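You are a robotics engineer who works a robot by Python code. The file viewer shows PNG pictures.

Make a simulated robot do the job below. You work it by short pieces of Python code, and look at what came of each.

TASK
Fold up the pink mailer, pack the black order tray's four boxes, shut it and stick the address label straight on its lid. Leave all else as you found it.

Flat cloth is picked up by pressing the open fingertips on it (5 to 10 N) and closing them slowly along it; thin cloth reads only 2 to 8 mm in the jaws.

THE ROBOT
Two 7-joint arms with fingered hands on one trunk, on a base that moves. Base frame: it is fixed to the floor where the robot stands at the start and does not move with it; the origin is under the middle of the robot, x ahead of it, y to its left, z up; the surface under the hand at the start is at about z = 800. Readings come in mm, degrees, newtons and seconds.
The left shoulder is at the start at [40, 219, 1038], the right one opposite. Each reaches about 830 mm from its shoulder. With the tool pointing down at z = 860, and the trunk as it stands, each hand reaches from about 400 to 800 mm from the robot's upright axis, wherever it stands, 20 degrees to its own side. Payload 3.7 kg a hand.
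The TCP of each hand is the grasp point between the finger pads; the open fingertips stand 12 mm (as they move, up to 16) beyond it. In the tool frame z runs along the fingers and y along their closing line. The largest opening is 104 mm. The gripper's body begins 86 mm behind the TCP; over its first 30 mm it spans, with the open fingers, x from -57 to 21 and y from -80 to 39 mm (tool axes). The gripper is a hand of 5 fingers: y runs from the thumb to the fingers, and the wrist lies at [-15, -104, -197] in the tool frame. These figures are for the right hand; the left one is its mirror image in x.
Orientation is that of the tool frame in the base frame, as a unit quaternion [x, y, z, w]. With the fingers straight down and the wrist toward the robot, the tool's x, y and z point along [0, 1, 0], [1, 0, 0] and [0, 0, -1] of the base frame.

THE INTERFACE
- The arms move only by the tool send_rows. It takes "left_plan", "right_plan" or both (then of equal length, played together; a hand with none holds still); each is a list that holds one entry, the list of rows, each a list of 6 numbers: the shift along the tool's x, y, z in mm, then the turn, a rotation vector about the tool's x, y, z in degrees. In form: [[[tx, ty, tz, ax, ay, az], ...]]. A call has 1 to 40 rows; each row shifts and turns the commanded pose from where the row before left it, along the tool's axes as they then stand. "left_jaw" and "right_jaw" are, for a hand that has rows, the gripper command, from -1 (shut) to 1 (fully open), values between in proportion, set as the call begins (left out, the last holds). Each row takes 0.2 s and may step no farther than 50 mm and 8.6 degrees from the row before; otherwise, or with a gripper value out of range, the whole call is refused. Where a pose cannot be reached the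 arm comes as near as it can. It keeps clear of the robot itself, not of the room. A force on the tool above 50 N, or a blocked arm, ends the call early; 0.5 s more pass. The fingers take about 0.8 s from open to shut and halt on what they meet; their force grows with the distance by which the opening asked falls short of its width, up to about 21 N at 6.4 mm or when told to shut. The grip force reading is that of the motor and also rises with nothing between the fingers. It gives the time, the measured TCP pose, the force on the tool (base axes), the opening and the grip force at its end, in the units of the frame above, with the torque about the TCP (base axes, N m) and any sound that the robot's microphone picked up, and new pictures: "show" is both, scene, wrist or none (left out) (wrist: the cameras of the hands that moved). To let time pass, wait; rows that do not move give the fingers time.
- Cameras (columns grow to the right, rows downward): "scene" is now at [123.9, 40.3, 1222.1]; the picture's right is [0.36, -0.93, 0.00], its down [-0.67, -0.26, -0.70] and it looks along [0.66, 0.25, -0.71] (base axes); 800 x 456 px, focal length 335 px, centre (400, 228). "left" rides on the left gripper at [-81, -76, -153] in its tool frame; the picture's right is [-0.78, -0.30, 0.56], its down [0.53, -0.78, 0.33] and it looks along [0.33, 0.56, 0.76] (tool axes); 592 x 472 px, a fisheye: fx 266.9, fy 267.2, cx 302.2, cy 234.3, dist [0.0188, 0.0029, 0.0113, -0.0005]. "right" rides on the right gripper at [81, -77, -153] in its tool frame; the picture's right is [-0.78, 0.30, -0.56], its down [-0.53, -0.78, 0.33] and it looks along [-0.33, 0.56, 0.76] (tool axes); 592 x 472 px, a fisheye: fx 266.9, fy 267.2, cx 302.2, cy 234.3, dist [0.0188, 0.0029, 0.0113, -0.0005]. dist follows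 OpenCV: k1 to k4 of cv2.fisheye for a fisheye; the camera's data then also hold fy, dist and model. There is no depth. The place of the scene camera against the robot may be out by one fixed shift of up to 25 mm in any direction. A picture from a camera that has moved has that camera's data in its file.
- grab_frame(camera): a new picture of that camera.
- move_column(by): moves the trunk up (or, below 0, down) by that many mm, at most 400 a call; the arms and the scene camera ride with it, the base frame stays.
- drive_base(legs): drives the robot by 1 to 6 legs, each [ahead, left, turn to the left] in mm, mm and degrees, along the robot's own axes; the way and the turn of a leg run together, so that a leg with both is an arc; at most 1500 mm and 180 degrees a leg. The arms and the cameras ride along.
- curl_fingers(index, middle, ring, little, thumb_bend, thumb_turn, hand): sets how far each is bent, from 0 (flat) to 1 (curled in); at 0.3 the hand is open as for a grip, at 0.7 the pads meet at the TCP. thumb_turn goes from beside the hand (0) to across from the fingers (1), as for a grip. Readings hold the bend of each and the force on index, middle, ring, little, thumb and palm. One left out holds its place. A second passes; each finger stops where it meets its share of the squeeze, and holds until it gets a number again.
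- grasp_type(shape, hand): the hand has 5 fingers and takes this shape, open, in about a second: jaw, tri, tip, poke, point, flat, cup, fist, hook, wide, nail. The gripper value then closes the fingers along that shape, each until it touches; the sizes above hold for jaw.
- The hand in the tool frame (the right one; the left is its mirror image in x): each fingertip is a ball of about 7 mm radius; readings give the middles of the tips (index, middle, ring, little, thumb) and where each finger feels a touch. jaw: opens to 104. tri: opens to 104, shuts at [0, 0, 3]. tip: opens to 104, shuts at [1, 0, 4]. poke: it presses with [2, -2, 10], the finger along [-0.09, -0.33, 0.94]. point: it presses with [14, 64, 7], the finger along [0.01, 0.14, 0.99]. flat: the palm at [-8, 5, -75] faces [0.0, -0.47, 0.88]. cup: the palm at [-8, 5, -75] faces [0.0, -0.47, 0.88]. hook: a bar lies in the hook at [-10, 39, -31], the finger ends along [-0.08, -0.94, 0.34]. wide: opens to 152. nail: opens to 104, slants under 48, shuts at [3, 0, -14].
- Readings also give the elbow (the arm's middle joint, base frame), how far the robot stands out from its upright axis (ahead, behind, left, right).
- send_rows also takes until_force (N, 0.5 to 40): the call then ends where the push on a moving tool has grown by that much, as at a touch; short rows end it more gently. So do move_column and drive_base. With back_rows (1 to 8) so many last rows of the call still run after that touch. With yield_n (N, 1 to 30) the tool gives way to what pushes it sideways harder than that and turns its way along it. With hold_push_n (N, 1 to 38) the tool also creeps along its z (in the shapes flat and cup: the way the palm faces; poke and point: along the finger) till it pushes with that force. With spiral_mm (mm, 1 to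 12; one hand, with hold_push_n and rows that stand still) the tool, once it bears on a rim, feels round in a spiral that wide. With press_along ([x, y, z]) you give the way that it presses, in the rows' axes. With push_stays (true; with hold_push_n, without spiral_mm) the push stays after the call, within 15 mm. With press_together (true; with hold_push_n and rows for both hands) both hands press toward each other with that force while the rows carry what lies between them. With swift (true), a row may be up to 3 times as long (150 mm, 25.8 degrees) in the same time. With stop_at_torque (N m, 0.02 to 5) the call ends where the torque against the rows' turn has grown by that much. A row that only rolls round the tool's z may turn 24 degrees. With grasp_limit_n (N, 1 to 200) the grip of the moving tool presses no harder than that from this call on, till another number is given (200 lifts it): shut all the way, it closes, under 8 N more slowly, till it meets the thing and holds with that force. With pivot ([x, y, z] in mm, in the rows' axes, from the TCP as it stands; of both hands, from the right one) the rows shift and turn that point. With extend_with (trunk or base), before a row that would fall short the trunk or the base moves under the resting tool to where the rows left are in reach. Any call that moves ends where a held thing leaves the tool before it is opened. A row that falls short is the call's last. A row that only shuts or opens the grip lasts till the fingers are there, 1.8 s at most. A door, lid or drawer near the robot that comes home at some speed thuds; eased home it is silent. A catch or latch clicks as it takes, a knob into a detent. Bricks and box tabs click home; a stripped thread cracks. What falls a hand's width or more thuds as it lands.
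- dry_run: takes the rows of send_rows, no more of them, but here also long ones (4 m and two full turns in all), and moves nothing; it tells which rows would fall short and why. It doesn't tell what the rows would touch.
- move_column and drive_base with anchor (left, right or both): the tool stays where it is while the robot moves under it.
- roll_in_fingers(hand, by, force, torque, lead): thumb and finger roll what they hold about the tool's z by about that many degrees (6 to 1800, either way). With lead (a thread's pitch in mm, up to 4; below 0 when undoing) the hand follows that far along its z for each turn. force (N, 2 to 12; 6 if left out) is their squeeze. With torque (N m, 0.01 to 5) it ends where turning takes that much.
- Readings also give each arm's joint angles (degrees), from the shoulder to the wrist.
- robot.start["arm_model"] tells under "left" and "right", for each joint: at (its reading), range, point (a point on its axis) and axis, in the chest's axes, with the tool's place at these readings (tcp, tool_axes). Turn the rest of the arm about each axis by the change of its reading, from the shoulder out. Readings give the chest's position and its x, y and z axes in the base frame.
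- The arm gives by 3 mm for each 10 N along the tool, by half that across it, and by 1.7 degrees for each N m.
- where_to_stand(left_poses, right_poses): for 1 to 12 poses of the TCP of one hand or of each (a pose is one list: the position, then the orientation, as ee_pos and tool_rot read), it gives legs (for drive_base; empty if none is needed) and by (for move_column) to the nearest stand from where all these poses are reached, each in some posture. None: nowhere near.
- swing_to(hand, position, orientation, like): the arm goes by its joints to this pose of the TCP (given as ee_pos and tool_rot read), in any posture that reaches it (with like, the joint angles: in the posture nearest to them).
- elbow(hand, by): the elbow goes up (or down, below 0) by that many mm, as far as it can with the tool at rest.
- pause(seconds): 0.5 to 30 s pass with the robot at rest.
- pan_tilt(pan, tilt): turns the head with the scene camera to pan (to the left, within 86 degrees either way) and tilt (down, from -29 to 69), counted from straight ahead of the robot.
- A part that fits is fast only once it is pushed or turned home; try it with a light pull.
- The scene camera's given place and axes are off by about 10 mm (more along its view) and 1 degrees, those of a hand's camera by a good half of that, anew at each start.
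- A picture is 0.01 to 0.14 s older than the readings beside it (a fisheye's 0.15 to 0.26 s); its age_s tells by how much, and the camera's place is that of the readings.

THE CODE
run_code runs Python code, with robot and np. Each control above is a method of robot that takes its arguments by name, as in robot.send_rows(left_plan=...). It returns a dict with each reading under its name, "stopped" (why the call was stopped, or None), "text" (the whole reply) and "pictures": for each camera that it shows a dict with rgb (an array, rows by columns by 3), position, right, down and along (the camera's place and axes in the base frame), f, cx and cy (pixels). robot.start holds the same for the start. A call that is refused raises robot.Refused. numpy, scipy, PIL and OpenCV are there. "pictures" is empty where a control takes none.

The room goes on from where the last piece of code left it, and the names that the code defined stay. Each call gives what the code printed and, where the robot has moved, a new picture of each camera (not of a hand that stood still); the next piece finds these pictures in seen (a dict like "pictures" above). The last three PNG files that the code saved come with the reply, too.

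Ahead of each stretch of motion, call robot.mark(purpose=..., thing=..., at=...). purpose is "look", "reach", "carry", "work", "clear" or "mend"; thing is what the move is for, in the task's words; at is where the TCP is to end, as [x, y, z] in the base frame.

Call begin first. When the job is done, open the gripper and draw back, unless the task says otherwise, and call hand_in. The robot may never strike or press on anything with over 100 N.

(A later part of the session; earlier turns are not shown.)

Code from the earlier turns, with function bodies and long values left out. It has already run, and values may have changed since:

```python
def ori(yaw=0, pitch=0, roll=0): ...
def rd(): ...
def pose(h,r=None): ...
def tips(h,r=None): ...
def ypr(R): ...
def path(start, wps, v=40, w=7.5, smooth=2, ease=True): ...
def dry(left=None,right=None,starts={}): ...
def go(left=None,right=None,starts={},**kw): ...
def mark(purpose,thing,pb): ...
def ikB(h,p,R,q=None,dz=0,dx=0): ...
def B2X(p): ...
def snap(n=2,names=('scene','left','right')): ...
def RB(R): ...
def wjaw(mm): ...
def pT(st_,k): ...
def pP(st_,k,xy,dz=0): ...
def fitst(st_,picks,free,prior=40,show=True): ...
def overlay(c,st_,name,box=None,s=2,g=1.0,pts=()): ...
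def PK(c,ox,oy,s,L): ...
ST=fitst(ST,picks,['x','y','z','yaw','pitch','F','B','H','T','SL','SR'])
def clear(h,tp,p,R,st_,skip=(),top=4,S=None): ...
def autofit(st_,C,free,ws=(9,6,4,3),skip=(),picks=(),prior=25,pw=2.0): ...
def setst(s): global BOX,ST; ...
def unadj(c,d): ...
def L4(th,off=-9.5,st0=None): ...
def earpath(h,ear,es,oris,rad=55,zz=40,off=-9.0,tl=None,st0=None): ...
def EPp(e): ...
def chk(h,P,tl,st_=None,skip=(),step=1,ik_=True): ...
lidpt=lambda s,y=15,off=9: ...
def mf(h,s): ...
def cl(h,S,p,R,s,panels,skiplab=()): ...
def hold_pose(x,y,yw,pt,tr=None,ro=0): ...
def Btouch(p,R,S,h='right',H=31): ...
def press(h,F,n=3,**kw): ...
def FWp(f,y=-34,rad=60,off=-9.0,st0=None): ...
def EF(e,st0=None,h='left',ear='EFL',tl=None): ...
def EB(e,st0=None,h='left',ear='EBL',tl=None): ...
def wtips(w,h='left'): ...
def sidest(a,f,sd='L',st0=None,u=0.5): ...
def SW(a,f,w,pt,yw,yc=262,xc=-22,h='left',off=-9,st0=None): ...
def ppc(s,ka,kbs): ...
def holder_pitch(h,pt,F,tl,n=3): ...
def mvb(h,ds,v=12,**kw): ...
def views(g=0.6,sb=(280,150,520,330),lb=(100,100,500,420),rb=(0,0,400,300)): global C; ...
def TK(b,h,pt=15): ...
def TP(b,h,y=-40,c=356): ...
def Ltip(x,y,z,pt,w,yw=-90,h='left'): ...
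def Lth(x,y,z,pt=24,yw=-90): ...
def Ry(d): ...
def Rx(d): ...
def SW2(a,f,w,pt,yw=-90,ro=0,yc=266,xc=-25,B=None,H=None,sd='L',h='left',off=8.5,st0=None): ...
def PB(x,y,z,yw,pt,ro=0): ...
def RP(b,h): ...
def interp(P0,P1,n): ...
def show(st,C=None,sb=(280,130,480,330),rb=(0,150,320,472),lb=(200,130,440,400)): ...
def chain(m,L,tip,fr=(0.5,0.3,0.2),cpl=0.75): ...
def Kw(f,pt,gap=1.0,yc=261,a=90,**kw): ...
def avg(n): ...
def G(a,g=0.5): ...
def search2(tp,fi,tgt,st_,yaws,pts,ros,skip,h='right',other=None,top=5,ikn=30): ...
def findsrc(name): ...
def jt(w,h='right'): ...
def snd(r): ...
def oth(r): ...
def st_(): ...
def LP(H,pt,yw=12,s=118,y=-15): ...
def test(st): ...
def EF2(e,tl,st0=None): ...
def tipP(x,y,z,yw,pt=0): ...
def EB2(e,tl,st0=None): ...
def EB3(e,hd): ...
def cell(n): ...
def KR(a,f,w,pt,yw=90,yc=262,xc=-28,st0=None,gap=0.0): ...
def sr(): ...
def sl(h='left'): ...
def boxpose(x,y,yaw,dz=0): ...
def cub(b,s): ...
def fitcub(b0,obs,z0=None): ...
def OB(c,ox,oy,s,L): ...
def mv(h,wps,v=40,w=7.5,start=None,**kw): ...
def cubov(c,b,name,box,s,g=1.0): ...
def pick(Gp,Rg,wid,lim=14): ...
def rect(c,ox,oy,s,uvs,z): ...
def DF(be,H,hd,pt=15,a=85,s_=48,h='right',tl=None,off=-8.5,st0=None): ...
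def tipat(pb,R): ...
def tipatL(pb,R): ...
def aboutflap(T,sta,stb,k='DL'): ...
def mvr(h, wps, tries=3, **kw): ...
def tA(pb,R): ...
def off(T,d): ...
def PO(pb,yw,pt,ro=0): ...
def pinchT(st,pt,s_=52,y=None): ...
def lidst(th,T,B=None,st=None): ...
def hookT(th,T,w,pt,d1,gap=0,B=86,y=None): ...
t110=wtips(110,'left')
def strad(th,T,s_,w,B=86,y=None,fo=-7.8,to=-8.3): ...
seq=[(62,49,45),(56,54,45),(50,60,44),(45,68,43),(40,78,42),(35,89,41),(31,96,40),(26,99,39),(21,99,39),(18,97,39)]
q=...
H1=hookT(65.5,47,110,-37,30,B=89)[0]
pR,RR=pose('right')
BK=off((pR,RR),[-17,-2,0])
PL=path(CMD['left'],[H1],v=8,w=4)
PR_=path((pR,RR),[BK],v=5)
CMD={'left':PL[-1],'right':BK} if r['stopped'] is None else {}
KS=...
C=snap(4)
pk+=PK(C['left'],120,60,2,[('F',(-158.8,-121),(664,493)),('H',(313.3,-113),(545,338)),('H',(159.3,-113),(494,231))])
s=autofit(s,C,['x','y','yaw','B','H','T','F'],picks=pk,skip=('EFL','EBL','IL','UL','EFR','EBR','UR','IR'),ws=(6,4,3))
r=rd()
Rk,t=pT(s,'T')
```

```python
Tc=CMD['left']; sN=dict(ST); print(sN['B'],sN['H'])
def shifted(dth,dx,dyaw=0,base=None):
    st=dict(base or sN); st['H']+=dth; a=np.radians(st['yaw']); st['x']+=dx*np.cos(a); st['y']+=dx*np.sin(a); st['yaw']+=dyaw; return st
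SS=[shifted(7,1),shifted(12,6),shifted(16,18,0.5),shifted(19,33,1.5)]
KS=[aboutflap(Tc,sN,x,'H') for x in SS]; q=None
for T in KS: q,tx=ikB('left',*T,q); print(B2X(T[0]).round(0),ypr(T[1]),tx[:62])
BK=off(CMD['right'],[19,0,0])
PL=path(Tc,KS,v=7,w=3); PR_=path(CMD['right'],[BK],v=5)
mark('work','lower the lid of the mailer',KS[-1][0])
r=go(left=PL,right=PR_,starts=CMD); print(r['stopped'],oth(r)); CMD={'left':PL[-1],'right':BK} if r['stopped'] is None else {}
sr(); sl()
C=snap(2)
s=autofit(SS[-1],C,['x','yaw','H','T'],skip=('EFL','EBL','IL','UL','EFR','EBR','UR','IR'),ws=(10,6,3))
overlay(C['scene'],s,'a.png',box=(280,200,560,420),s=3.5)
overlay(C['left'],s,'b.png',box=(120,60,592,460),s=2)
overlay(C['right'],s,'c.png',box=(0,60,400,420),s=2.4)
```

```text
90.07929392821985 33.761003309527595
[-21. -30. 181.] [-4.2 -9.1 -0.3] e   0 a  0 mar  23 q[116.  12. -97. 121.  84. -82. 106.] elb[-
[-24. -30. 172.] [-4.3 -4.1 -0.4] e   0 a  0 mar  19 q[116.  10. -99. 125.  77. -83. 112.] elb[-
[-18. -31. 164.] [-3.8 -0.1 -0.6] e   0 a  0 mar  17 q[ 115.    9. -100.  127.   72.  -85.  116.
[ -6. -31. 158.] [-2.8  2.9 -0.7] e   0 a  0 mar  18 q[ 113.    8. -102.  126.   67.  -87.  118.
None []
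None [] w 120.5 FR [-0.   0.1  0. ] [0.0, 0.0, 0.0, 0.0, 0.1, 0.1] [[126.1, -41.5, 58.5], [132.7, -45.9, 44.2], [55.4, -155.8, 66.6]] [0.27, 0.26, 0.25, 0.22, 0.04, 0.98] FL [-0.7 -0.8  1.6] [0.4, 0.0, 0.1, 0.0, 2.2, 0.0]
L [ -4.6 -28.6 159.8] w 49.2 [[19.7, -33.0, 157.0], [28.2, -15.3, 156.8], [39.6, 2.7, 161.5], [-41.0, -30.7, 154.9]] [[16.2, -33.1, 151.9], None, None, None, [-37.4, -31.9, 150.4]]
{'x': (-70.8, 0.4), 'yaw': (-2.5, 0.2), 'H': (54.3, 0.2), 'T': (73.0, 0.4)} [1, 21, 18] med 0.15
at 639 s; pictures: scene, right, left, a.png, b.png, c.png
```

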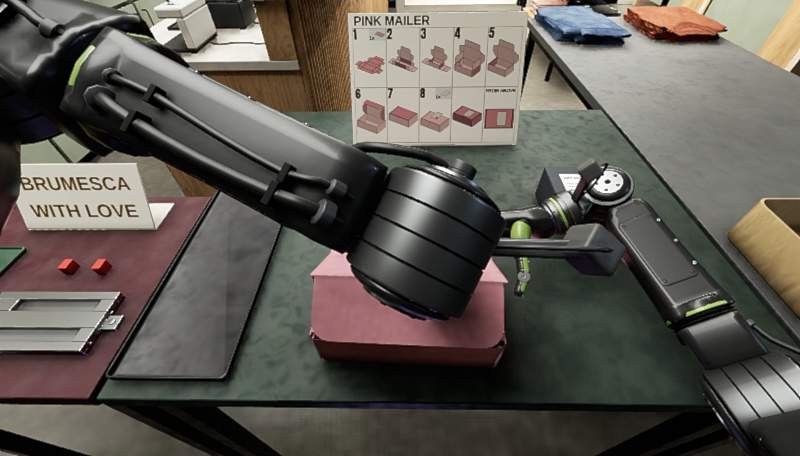

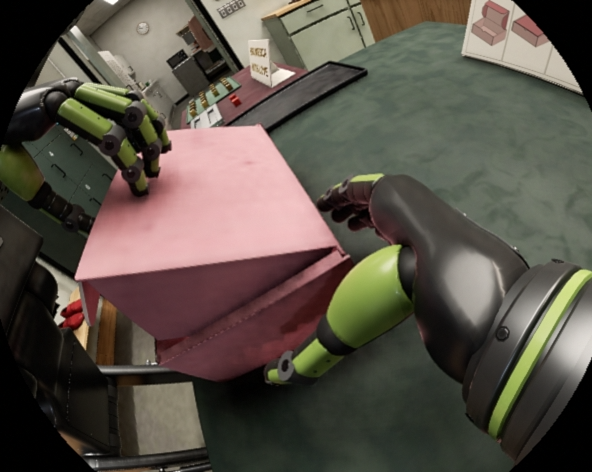

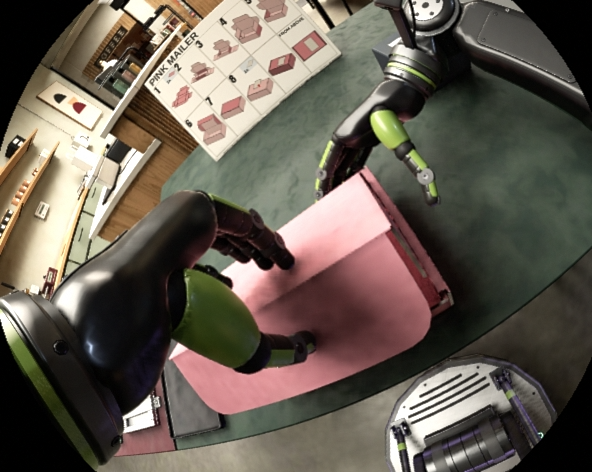

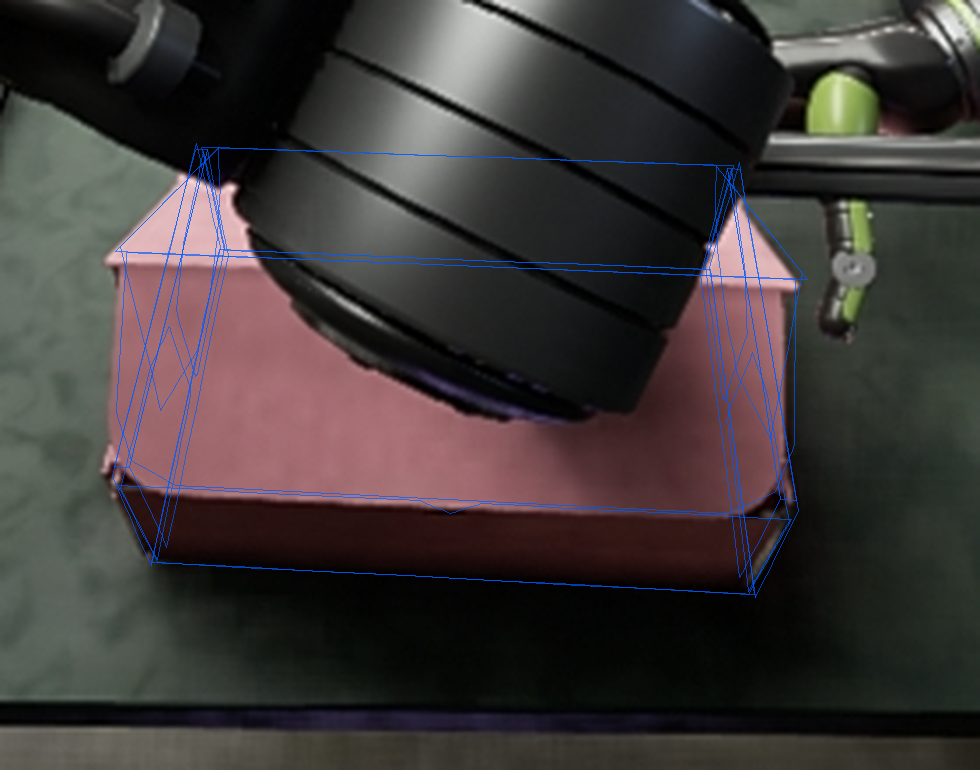

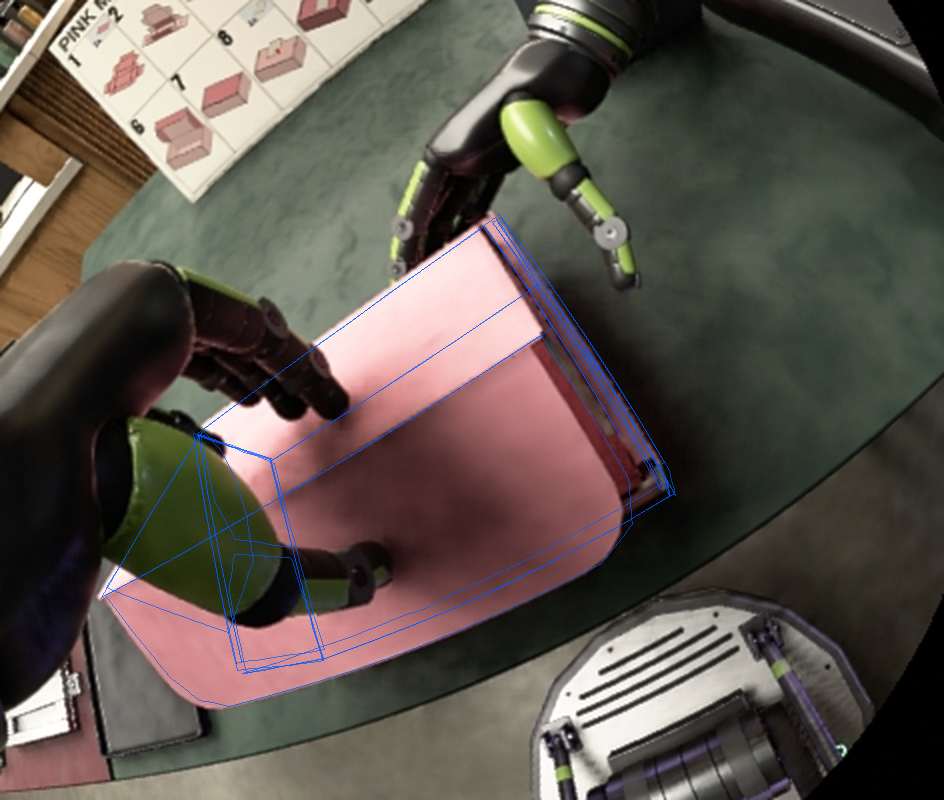

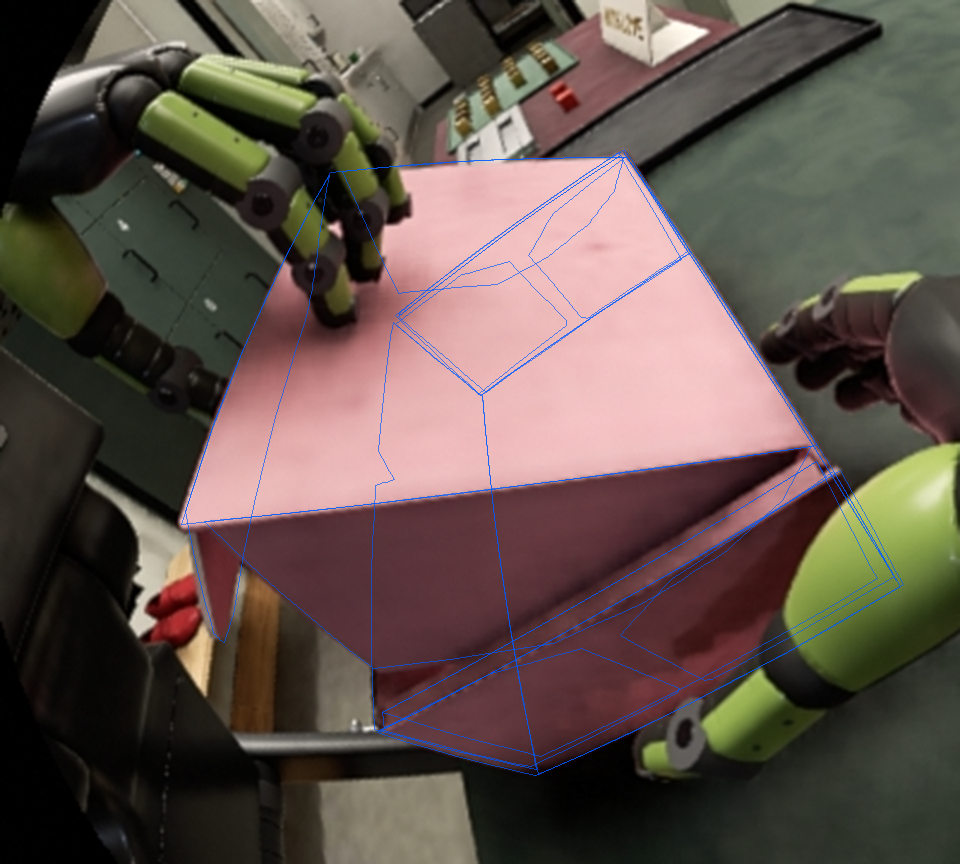

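```python
pk=PK(C['scene'],280,200,3.5,[('F',(-158.8,121),(111,487)),('base',(-80,123.5),(150,562)),('base',(-80,-123.5),(752,596)),('H',(313.3,113),(107,262)),('H',(313.3,-113),(800,286))])
pk+=PK(C['right'],0,60,2.4,[('F',(-158.8,-121),(375,727)),('DR',(284.5,-182.8),(372,667)),('base',(-80,-123.5),(538,773)),('H',(313.3,-113),(181,525)),('H',(159.3,113),(626,154)),('H',(159.3,-113),(808,447))])
pk+=PK(C['left'],120,60,2,[('F',(-158.8,-121),(667,494)),('H',(313.3,-113),(543,337)),('H',(159.3,-113),(482,227))])
s=fitst(s,pk,['x','y','yaw','F','B','H'])
s=autofit(s,C,['x','y','yaw','B','H','T','F'],picks=pk,skip=('EFL','EBL','IL','UL','EFR','EBR','UR','IR'),ws=(6,4,3))
setst(s); print(180-s['B']-s['H']); sr(); sl()
def rels(s):
    Rk,t=pT(s,'H'); print('tips on lid',((tips('left')[:2]-t)@Rk).round(1).tolist())
    Rk,t=pT(s,'T'); print('thumb on tuck',((tips('left')[4]-t)@Rk-[313.3,0,0]).round(1),'edge',B2X(pP(s,'T',(387.3,0),-1.6)).round(0),'wall top',B2X(pP(s,'F',(-158.8,50))).round(0),'theta',round(180-s['B']-s['H'],1))
rels(s)
from scipy.optimize import brentq
def strad2(st,s_,tp,y=-31,fo=-6.0,to=-8.3):
    th_=pP(st,'T',(313.3+s_,y),to); dt=tp[0]-tp[4]; L=np.linalg.norm(dt[1:])
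    d1=brentq(lambda d:np.linalg.norm(pP(st,'H',(313.3-d,y),fo)-th_)-L,0,140)
    v=B2X(pP(st,'H',(313.3-d1,y),fo))-B2X(th_); pt=np.degrees(np.arctan2(v[2],v[0])+np.arctan2(dt[2],dt[1])); R=RB(ori(0,pt,0))
    return (th_-R@tp[4],R),d1,pt
tlA=np.array(rd()['left_fingertips'],float)
for th,T,s_,B,dx in [(35.5,73,35,90,0),(35,82,35,89,2),(34,92,34,88,2),(33,100,33,87,2),(27,100,33,87,2),(22,99,33,87,2),(17,97,33,87,2)]:
    st=lidst(th,T,B,shifted(0,dx,0,ST)); K,d1,pt=strad2(st,s_,tlA); print(th,T,B2X(K[0]).round(0),round(d1),round(pt),'edge',B2X(pP(st,'T',(387.3,0),-1.6)).round(0)[[0,2]],clear('left',tlA,*K,st,[('T',['t3']),('H',['i3'])],2),ikB('left',*K)[1][:62])
```

```text
{'x': -70.7, 'y': 52.1, 'yaw': -2.7, 'F': 85.3, 'B': 91.0, 'H': 53.8} res [1.  0.8 0.6 1.8 0.8 2.4 0.4 1.1 0.4 1.3 1.  2.5 4.3 1.4]
{'x': (-71.0, 0.4), 'y': (51.3, 0.2), 'yaw': (-2.6, 0.1), 'B': (90.4, 0.4), 'H': (54.1, 0.4), 'T': (73.8, 0.5), 'F': (86.6, 0.5)} [4, 21, 22] med 0.4
35.554145594645604
None [] w 120.5 FR [-0.   0.1  0. ] [0.0, 0.0, 0.0, 0.0, 0.1, 0.1] [[88.5, -48.3, 58.5], [94.8, -53.2, 44.2], [10.6, -157.8, 66.6]] [0.27, 0.26, 0.25, 0.22, 0.04, 0.98] FL [-0.8 -0.8  1.6] [0.4, 0.0, 0.1, 0.0, 2.2, 0.0]
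L [-41.1 -27.1 159.8] w 49.2 [[-17.2, -33.0, 157.0], [-7.5, -15.9, 156.8], [5.0, 1.3, 161.5], [-77.6, -26.8, 154.9]] [[-20.7, -32.9, 151.9], None, None, None, [-74.1, -28.2, 150.4]]
tips on lid [[281.9, -33.0, -5.4], [274.0, -15.9, -10.9]]
thumb on tuck [ 34.8 -26.8  -7.1] edge [-105.    0.  126.] wall top [-85.  50.  81.] theta 35.6
35.5 73 [-42. -31. 161.] 30 3 edge [-105.  127.] [(3.1, 'H', 'm3'), (21.1, 'T', 'l3')] e   0 a  0 mar  19 q[ 114.    8. -102.  125.   69.  -87.  118.
35 82 [-37. -31. 157.] 33 6 edge [-94. 117.] [(3.5, 'H', 'm3'), (20.7, 'T', 't2')] e   0 a  0 mar  17 q[ 113.    7. -103.  127.   64.  -89.  120.
34 92 [-32. -31. 152.] 38 8 edge [-83. 105.] [(3.6, 'H', 'm3'), (19.1, 'T', 't2')] e   0 a  0 mar  17 q[ 112.    6. -104.  127.   61.  -90.  121.
33 100 [-28. -31. 147.] 43 9 edge [-73.  98.] [(3.6, 'H', 'm3'), (17.1, 'T', 't2')] e   0 a  0 mar  17 q[ 110.    6. -104.  127.   59.  -91.  121.
27 100 [-34. -31. 135.] 43 15 edge [-74.  81.] [(3.6, 'H', 'm3'), (17.1, 'T', 't2')] e   0 a  0 mar  14 q[ 108.    3. -107.  130.   51.  -97.  128.
22 99 [-39. -31. 124.] 42 20 edge [-75.  67.] [(3.6, 'H', 'm3'), (17.3, 'T', 't2')] e   0 a  0 mar  12 q[ 106.   -1. -110.  131.   45. -103.  132.
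17 97 [-43. -31. 113.] 41 25 edge [-76.  54.] [(3.5, 'H', 'm3'), (8.5, 'F', 't3')] e   0 a  0 mar   6 q[ 102.   -4. -113.  132.   39. -109.  135.
at 639 s; pictures: none, as the robot has not moved
```

```python
sB=shifted(0,1,0,ST)
KS=[strad2(lidst(th,T,B,sB),s_,tlA,y=-28,fo=-5.5,to=-7.3)[0] for th,T,s_,B in [(35,82,34.5,89.5),(33.5,91,34,88.5),(31.5,98,33.5,88)]]
mark('work','tuck the lid flap inside the front wall',KS[-1][0])
r=mv('left',KS,v=5,w=3)
sr(); sl()
C=snap(3)
s=autofit(lidst(31.5,98,88,sB),C,['x','yaw','B','H','T'],skip=('EFL','EBL','IL','UL','EFR','EBR','UR','IR'),ws=(10,6,3)); rels(s)
overlay(C['scene'],s,'a.png',box=(280,200,560,420),s=3.5)
overlay(C['left'],s,'b.png',box=(120,60,592,460),s=2)
overlay(C['right'],s,'c.png',box=(0,60,400,420),s=2.4)
```

```text
stopped in row 3 (left hand): the held thing left the tool; the commanded pose is now the measured one ['stopped in row 3 (left hand): the held thing left the tool; the commanded pose is now the measured one']
stopped in row 3 (left hand): the held thing left the tool; the commanded pose is now the measured one ['stopped in row 3 (left hand): the held thing left the tool; the commanded pose is now the measured one'] w 120.0 FR [ 0.8 -0.6 -0.5] [1.1, 0.0, 0.0, 0.1, 0.1, 0.0] [[89.0, -47.6, 58.8], [93.9, -52.8, 44.0], [9.7, -157.4, 66.4]] [0.26, 0.26, 0.25, 0.22, 0.04, 0.98] FL [-2.   1.2  2.4] [0.0, 0.1, 0.0, 0.0, 2.2, 0.0]
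L [-37.6 -28.3 159.4] w 61.6 [[0.8, -33.7, 158.5], [-0.4, -17.3, 157.8], [1.1, -0.4, 162.2], [-78.0, -28.0, 153.3]] [None, None, None, None, [-75.2, -28.5, 148.2]]
{'x': (-66.7, 1.0), 'yaw': (-1.6, 0.6), 'B': (92.1, 2.6), 'H': (57.2, 7.5), 'T': (98.0, 25.0)} [10] med 0.13
tips on lid [[268.5, -33.8, -25.0], [269.0, -17.4, -23.9]]
thumb on tuck [ 16.7 -26.7 -22.8] edge [-81.  -1.  92.] wall top [-81.  49.  81.] theta 30.7
at 641 s; pictures: scene, left, a.png, b.png, c.png
```

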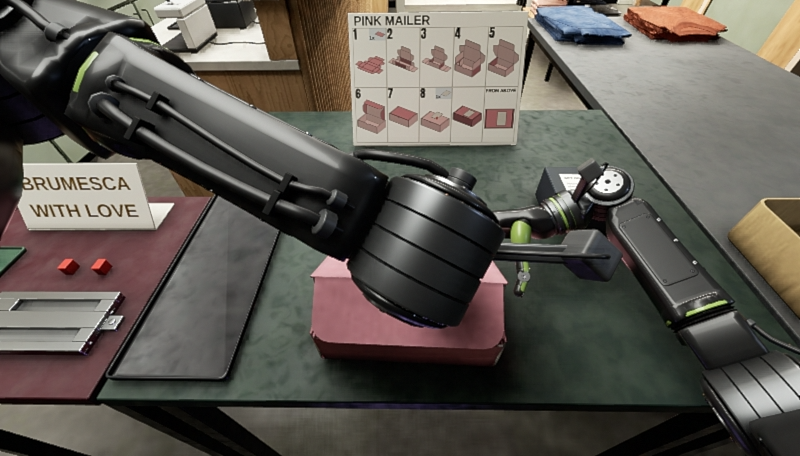

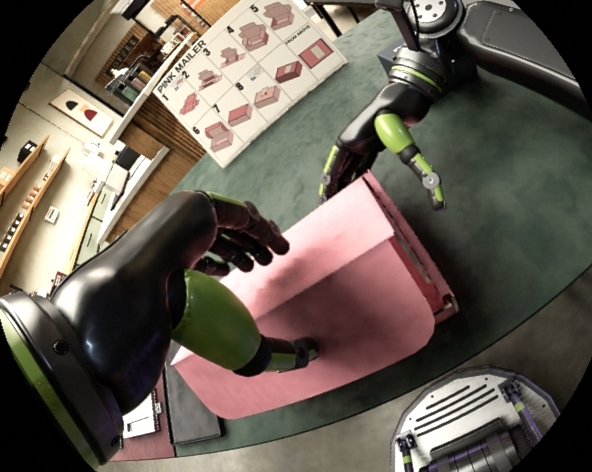

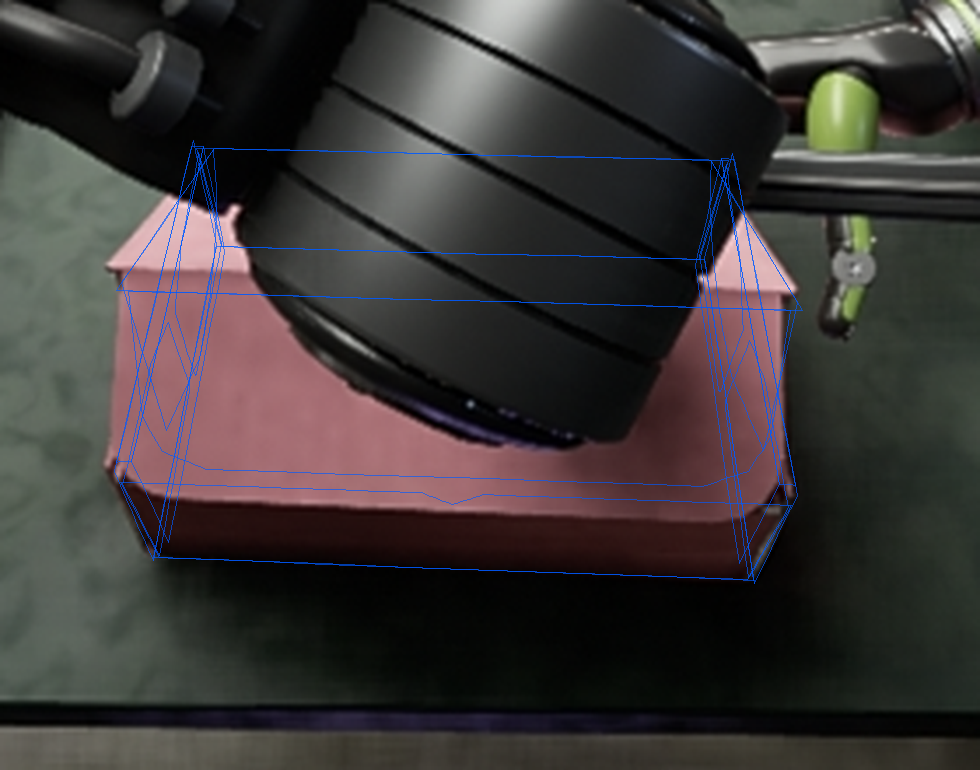

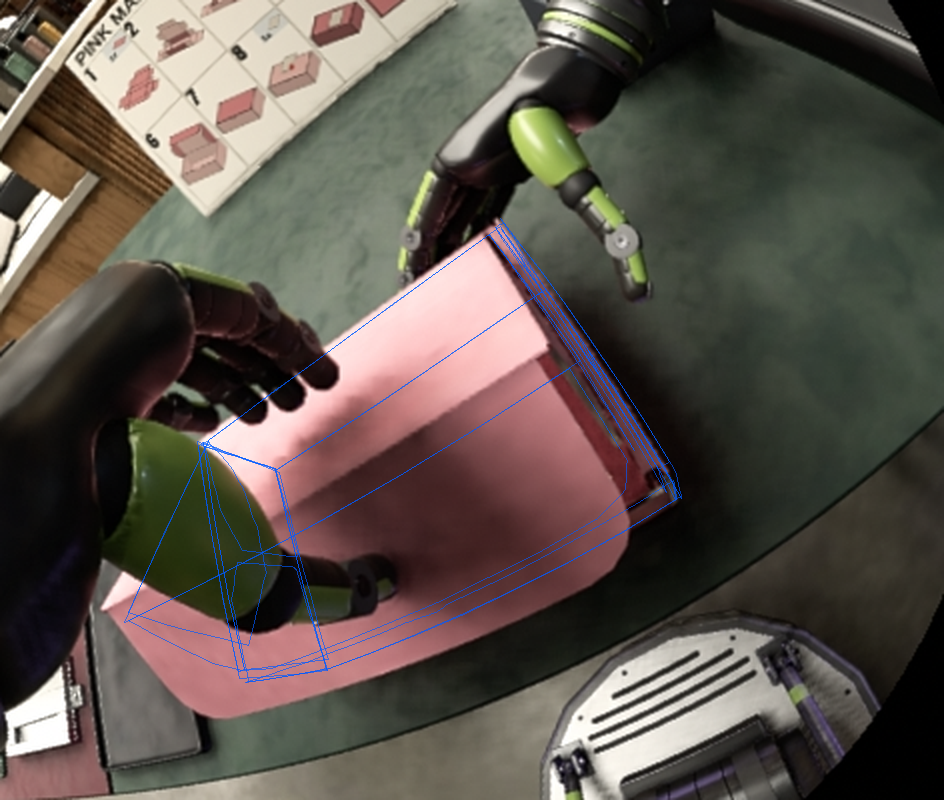

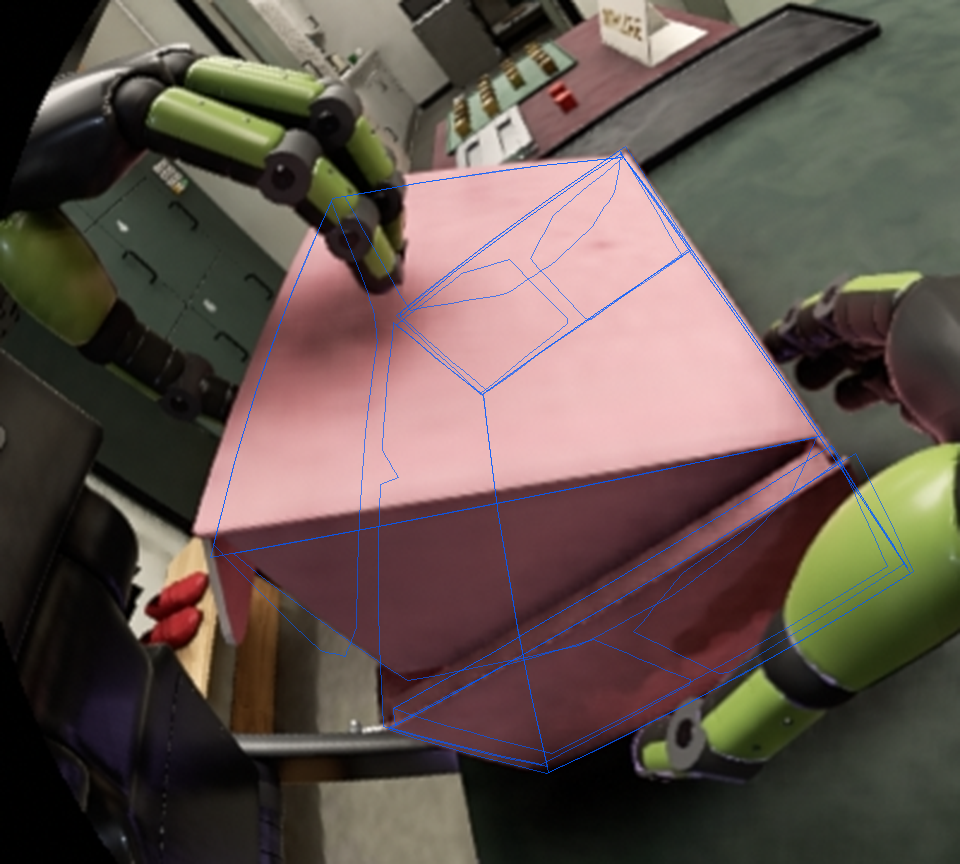

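```python
pk=PK(C['scene'],280,200,3.5,[('F',(-158.8,121),(112,487)),('base',(-80,123.5),(151,561)),('base',(-80,-123.5),(752,588)),('H',(313.3,113),(108,268)),('H',(313.3,-113),(798,291))])
pk+=PK(C['right'],0,60,2.4,[('F',(-158.8,-121),(384,727)),('base',(-80,-123.5),(547,770)),('H',(313.3,-113),(193,534)),('H',(159.3,113),(626,152)),('H',(159.3,-113),(816,438))])
pk+=PK(C['left'],120,60,2,[('F',(-158.8,-121),(678,499)),('H',(313.3,-113),(549,352)),('H',(159.3,-113),(486,236))])
s=fitst(ST,pk,['x','y','yaw','F','B','H'])
s=autofit(s,C,['x','y','yaw','B','H','T','F'],picks=pk,skip=('EFL','EBL','IL','UL','EFR','EBR','UR','IR'),ws=(6,4,3))
setst(s); rels(s)
tlA=np.array(rd()['left_fingertips'],float)
KS=[]
for th,T,s_,B,dx,fo in [(34.5,82,36,89,0.5,-14),(33.5,91,35.5,88.5,1,-12),(32,98,35,88,1.5,-11)]:
    st=lidst(th,T,B,shifted(0,dx,0,ST)); K,d1,pt=strad2(st,s_,tlA,y=-28,fo=fo,to=-7.3); KS.append(K); print(th,T,B2X(K[0]).round(0),round(d1),round(pt),'edge',B2X(pP(st,'T',(387.3,0),-1.6)).round(0)[[0,2]],clear('left',tlA,*K,st,[('T',['t3'])],2))
print(B2X(pose('left')[0]),ypr(pose('left')[1]))
```

```text
{'x': -68.1, 'y': 52.9, 'yaw': -2.2, 'F': 84.2, 'B': 91.3, 'H': 55.2} res [1.2 1.3 0.9 0.5 0.6 4.8 2.1 0.9 1.8 0.3 1.3 8.  1.8]
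{'x': (-68.7, 0.6), 'y': (52.8, 0.3), 'yaw': (-2.2, 0.1), 'B': (90.5, 0.5), 'H': (55.4, 0.5), 'T': (74.4, 0.4), 'F': (84.0, 0.5)} [2, 20, 16] med 0.29
tips on lid [[269.5, -35.3, -18.7], [270.1, -18.9, -17.5]]
thumb on tuck [ 33.6 -29.  -10. ] edge [-106.   -0.  121.] wall top [-88.  50.  80.] theta 34.0
34.5 82 [-34. -28. 153.] 50 4 edge [-96. 115.] [(4.3, 'H', 'm3'), (18.6, 'T', 't2')]
33.5 91 [-30. -28. 146.] 56 4 edge [-86. 105.] [(2.3, 'H', 'm3'), (16.4, 'T', 't2')]
32 98 [-27. -28. 140.] 61 5 edge [-78.  96.] [(1.3, 'H', 'm3'), (14.2, 'T', 't2')]
[-40.  -29.6 159.4] [-2.4  4.2 -0.4]
at 641 s; pictures: none, as the robot has not moved
```

```python
KS=[]
for th,T,s_,B,dx,fo in [(34,82,33.5,89.5,0.5,-16),(33.5,90,33,89,1,-15),(32,97,32.5,88.5,1.5,-14)]:
    st=lidst(th,T,B,shifted(0,dx,0,ST)); KS.append(strad2(st,s_,tlA,y=-29,fo=fo,to=-8.8)[0])
r=mv('left',KS,v=4,w=3)
sr(); sl()
C=snap(3)
s=autofit(st,C,['B','H','T'],skip=('EFL','EBL','IL','UL','EFR','EBR','UR','IR'),ws=(10,6,3)); rels(s)
overlay(C['scene'],s,'a.png',box=(280,200,560,420),s=3.5)
overlay(C['left'],s,'b.png',box=(120,60,592,460),s=2)
overlay(C['right'],s,'c.png',box=(0,60,400,420),s=2.4)
```

```text
None [] w 119.7 FR [ 3.1  0.2 -0.1] [3.5, 0.0, 0.0, 0.0, 0.0, 0.1] [[87.4, -50.3, 58.3], [92.7, -56.1, 43.7], [7.3, -159.7, 66.1]] [0.25, 0.26, 0.25, 0.22, 0.04, 0.98] FL [-5.6  0.2  3.4] [0.0, 0.1, 0.1, 0.0, 6.5, 0.0]
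L [-30.2 -29.1 143.5] w 63.4 [[8.1, -35.0, 143.0], [7.1, -18.6, 142.4], [8.7, -1.7, 147.0], [-70.6, -28.3, 136.9]] [None, None, None, None, [-66.0, -29.0, 134.3]]
{'B': (88.0, 0.8), 'H': (55.6, 1.3), 'T': (90.5, 1.3)} [5, 4] med 0.38
tips on lid [[257.3, -35.0, -4.5], [257.8, -18.6, -3.4]]
thumb on tuck [ 47.1 -28.3  -4.2] edge [-84.  -0. 114.] wall top [-87.  50.  80.] theta 36.4
at 642 s; pictures: scene, left, a.png, b.png, c.png
```

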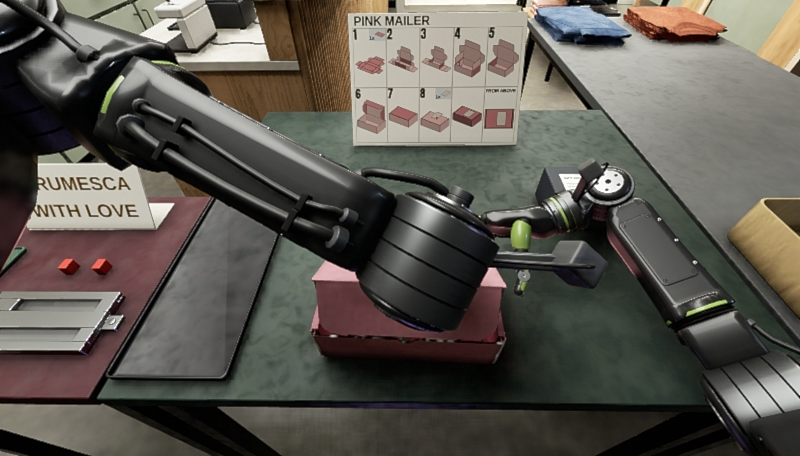

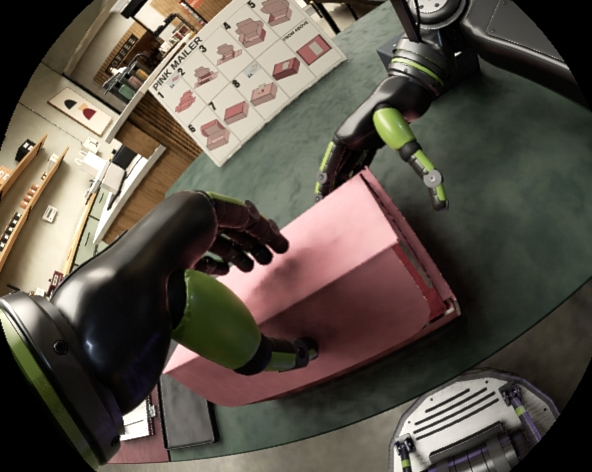

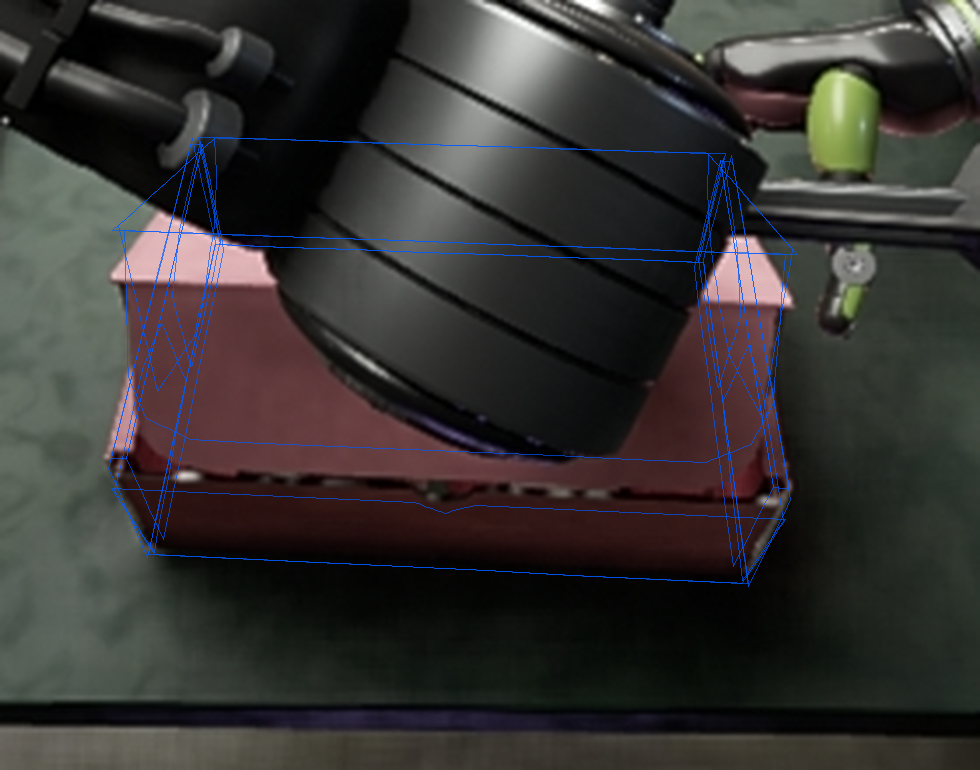

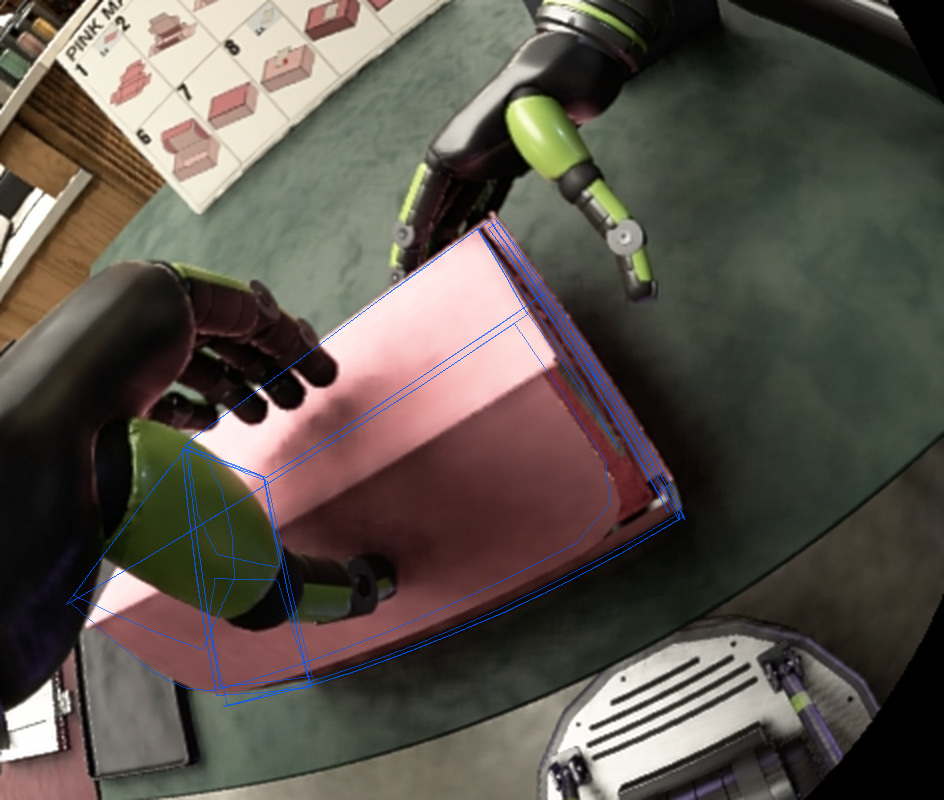

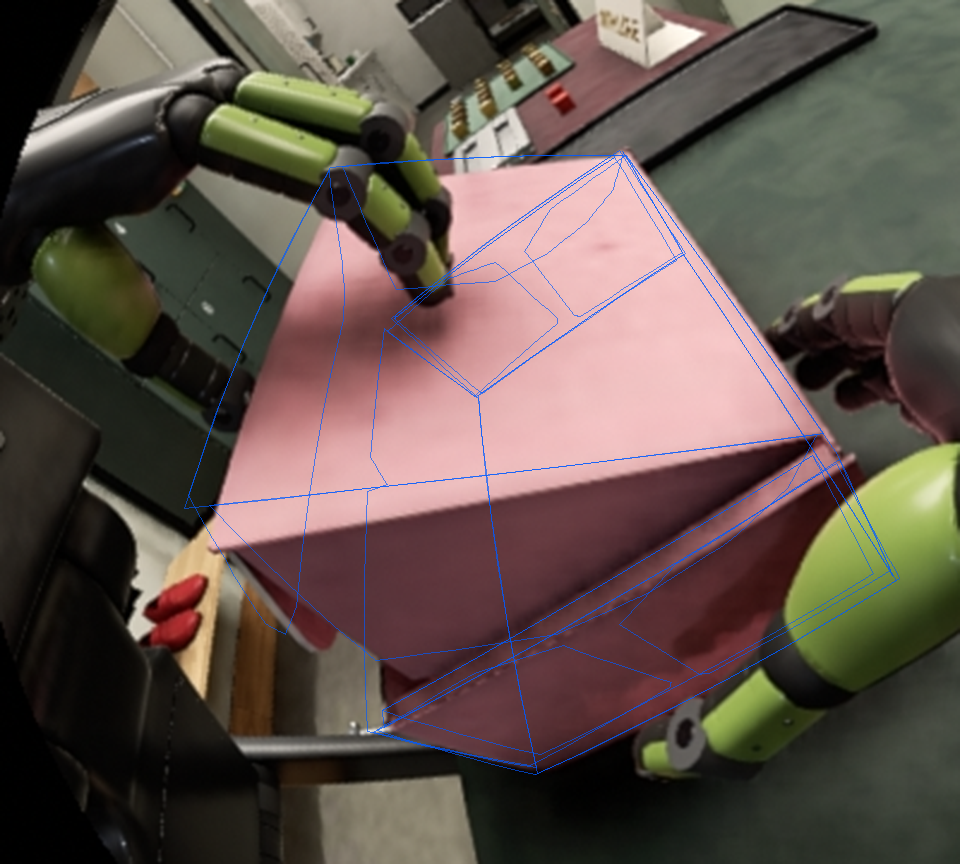

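```python
C=snap(8)
pk=PK(C['scene'],280,200,3.5,[('base',(-80,123.5),(150,555)),('base',(-80,-123.5),(752,583)),('H',(313.3,113),(111,279)),('H',(313.3,-113),(795,304))])
pk+=PK(C['right'],0,60,2.4,[('F',(-158.8,-121),(386,724)),('base',(-80,-123.5),(550,770)),('H',(313.3,-113),(208,551)),('H',(159.3,113),(628,150)),('H',(159.3,-113),(818,437)),('T',(387.3,-88),(325,646))])
pk+=PK(C['left'],120,60,2,[('F',(-158.8,-121),(680,515)),('H',(313.3,-113),(556,364)),('H',(159.3,-113),(484,231))])
s=fitst(dict(st,T=90),pk,['x','y','yaw','F','B','H','T']); rels(s)
overlay(C['scene'],s,'a.png',box=(300,260,520,380),s=4.6,g=0.8)
overlay(C['left'],s,'b.png',box=(280,220,480,400),s=4.5,g=0.8)
overlay(C['right'],s,'c.png',box=(70,260,260,400),s=5,g=0.8)
```

```text
{'x': -65.6, 'y': 53.0, 'yaw': -2.4, 'F': 83.1, 'B': 90.1, 'H': 59.1, 'T': 89.3} res [1.5 1.8 1.2 0.8 8.  4.3 1.  3.2 0.2 6.8 1.1 1.2 2.5]
tips on lid [[255.2, -35.3, -14.7], [255.8, -18.9, -13.6]]
thumb on tuck [ 31.  -28.8  -6. ] edge [-89.   1.  98.] wall top [-86.  51.  80.] theta 30.8
at 642 s; pictures: a.png, b.png, c.png
```

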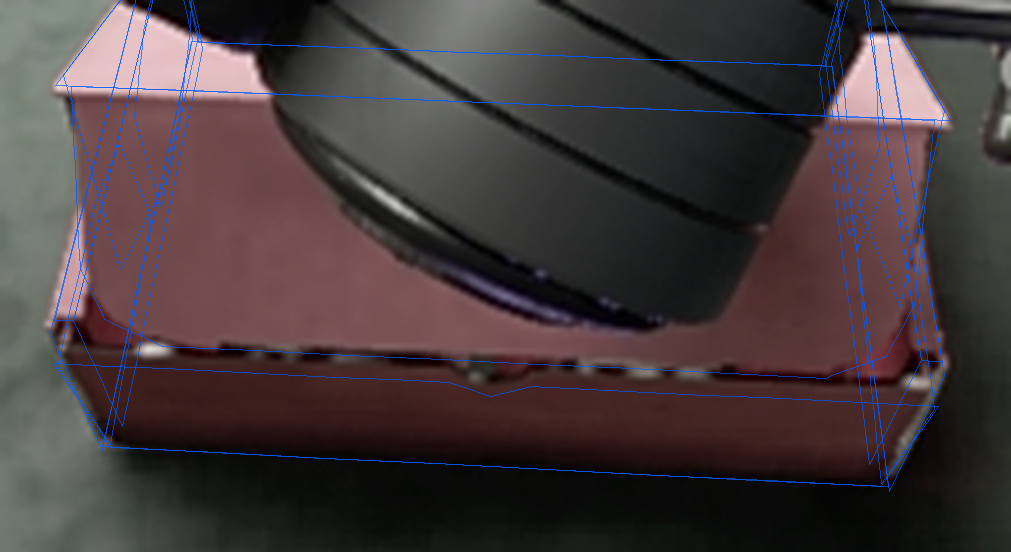

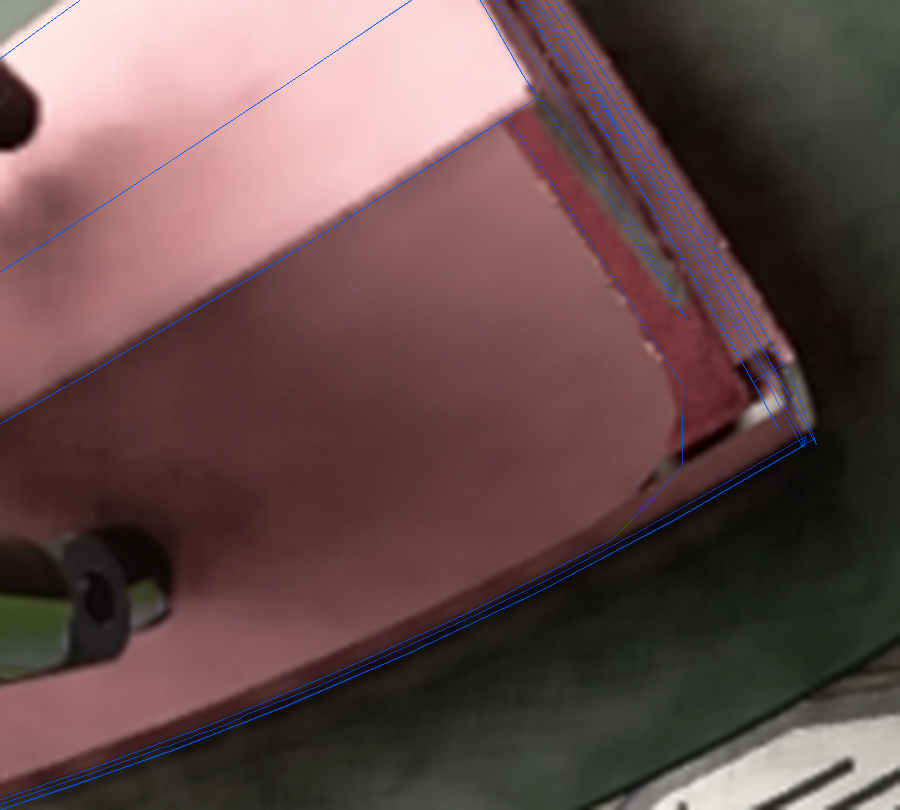

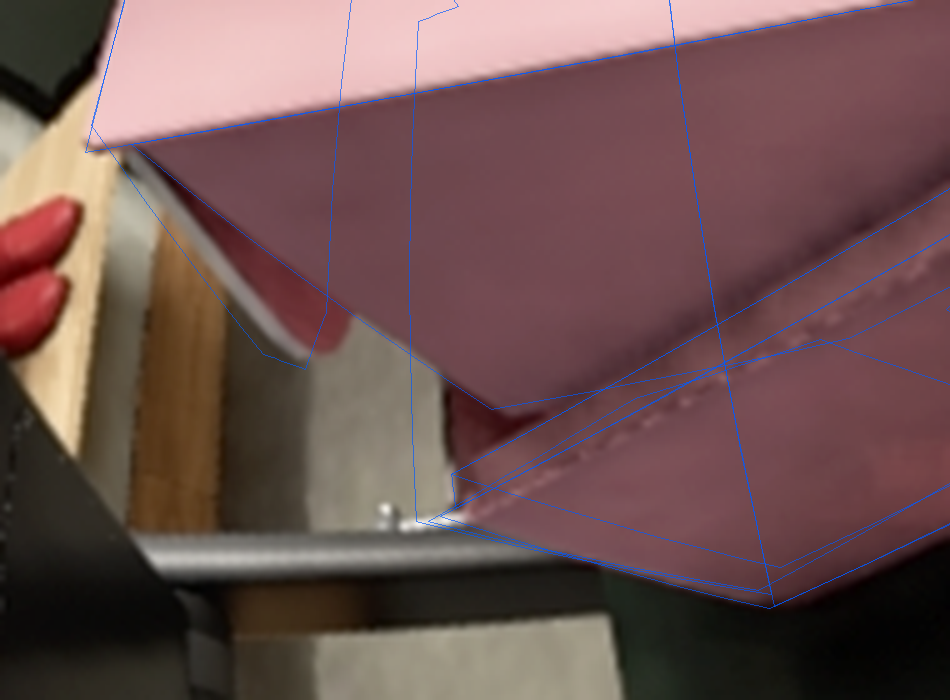

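```python
pk=PK(C['scene'],300,260,4.6,[('base',(-80,123.5),(103,445)),('base',(-80,-123.5),(890,486)),('H',(313.3,113),(55,90)),('H',(313.3,-113),(950,126)),('F',(-158.8,-121),(938,384)),('F',(-148.5,0),(482,380)),('F',(-158.8,121),(62,347))])
pk+=PK(C['right'],70,260,5,[('F',(-158.8,-121),(450,517)),('base',(-80,-123.5),(778,606)),('H',(313.3,-113),(85,152)),('T',(387.3,-88),(330,348))])
pk+=PK(C['right'],0,60,2.4,[('H',(159.3,113),(628,150)),('H',(159.3,-113),(818,437))])
pk+=PK(C['left'],280,220,4.5,[('F',(-158.8,-121),(783,402)),('base',(-80,-123.5),(812,428)),('H',(313.3,-113),(535,98))])
s=fitst(s,pk,['x','y','yaw','F','B','H','T']); setst(s); rels(s); sr(); sl()
print(B2X(CMD['left'][0]),B2X(pose('left')[0]),ypr(pose('left')[1]))
```

```text
{'x': -64.7, 'y': 52.9, 'yaw': -2.2, 'F': 86.8, 'B': 90.8, 'H': 58.5, 'T': 89.4} res [0.3 0.7 0.5 1.  0.3 2.2 0.9 2.7 0.4 0.8 6.8 3.4 0.5 1.3 1.3 0.7]
tips on lid [[255.2, -35.2, -14.9], [255.7, -18.8, -13.9]]
thumb on tuck [ 30.6 -28.5  -6.1] edge [-93.   0.  98.] wall top [-84.  50.  81.] theta 30.7
None [] w 119.7 FR [ 3.1  0.2 -0.1] [3.5, 0.0, 0.0, 0.0, 0.0, 0.1] [[83.4, -50.6, 58.3], [88.7, -56.3, 43.7], [3.2, -159.9, 66.1]] [0.25, 0.26, 0.25, 0.22, 0.04, 0.98] FL [-5.6  0.2  3.4] [0.0, 0.1, 0.1, 0.0, 6.5, 0.0]
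L [-34.3 -29.3 143.5] w 63.4 [[4.1, -35.2, 143.0], [3.1, -18.8, 142.4], [4.7, -1.9, 147.0], [-74.6, -28.5, 136.9]] [None, None, None, None, [-70.0, -29.2, 134.3]]
[-32.4 -29.7 144. ] [-34.3 -29.3 143.5] [-2.7  4.9 -0. ]
at 642 s; pictures: none, as the robot has not moved
```

```python
r=mv('left',[off(CMD['left'],[7.4,0,-3.0])],v=3)
sr(); sl()
C=snap(8)
s=dict(ST,T=100); s['x']+=1
overlay(C['scene'],s,'a.png',box=(300,260,520,380),s=4.6,g=0.8)
overlay(C['left'],s,'b.png',box=(280,220,480,400),s=4.5,g=0.8)
overlay(C['right'],s,'c.png',box=(70,260,260,400),s=5,g=0.8)
```

```text
None [] w 120.7 FR [4.9 0.8 0.4] [4.6, 0.0, 0.0, 0.0, 0.1, 0.0] [[83.1, -50.8, 58.5], [89.3, -56.3, 43.6], [3.5, -159.5, 66.3]] [0.26, 0.26, 0.25, 0.22, 0.04, 0.98] FL [-6.2  1.   3.8] [0.0, 0.0, 0.0, 0.1, 7.0, 0.0]
L [-28.9 -29.9 141. ] w 59.7 [[9.5, -35.8, 140.5], [8.4, -19.4, 139.9], [10.1, -2.5, 144.5], [-66.9, -30.0, 136.1]] [None, None, None, None, [-60.6, -29.6, 134.5]]
at 644 s; pictures: scene, left, a.png, b.png, c.png
```

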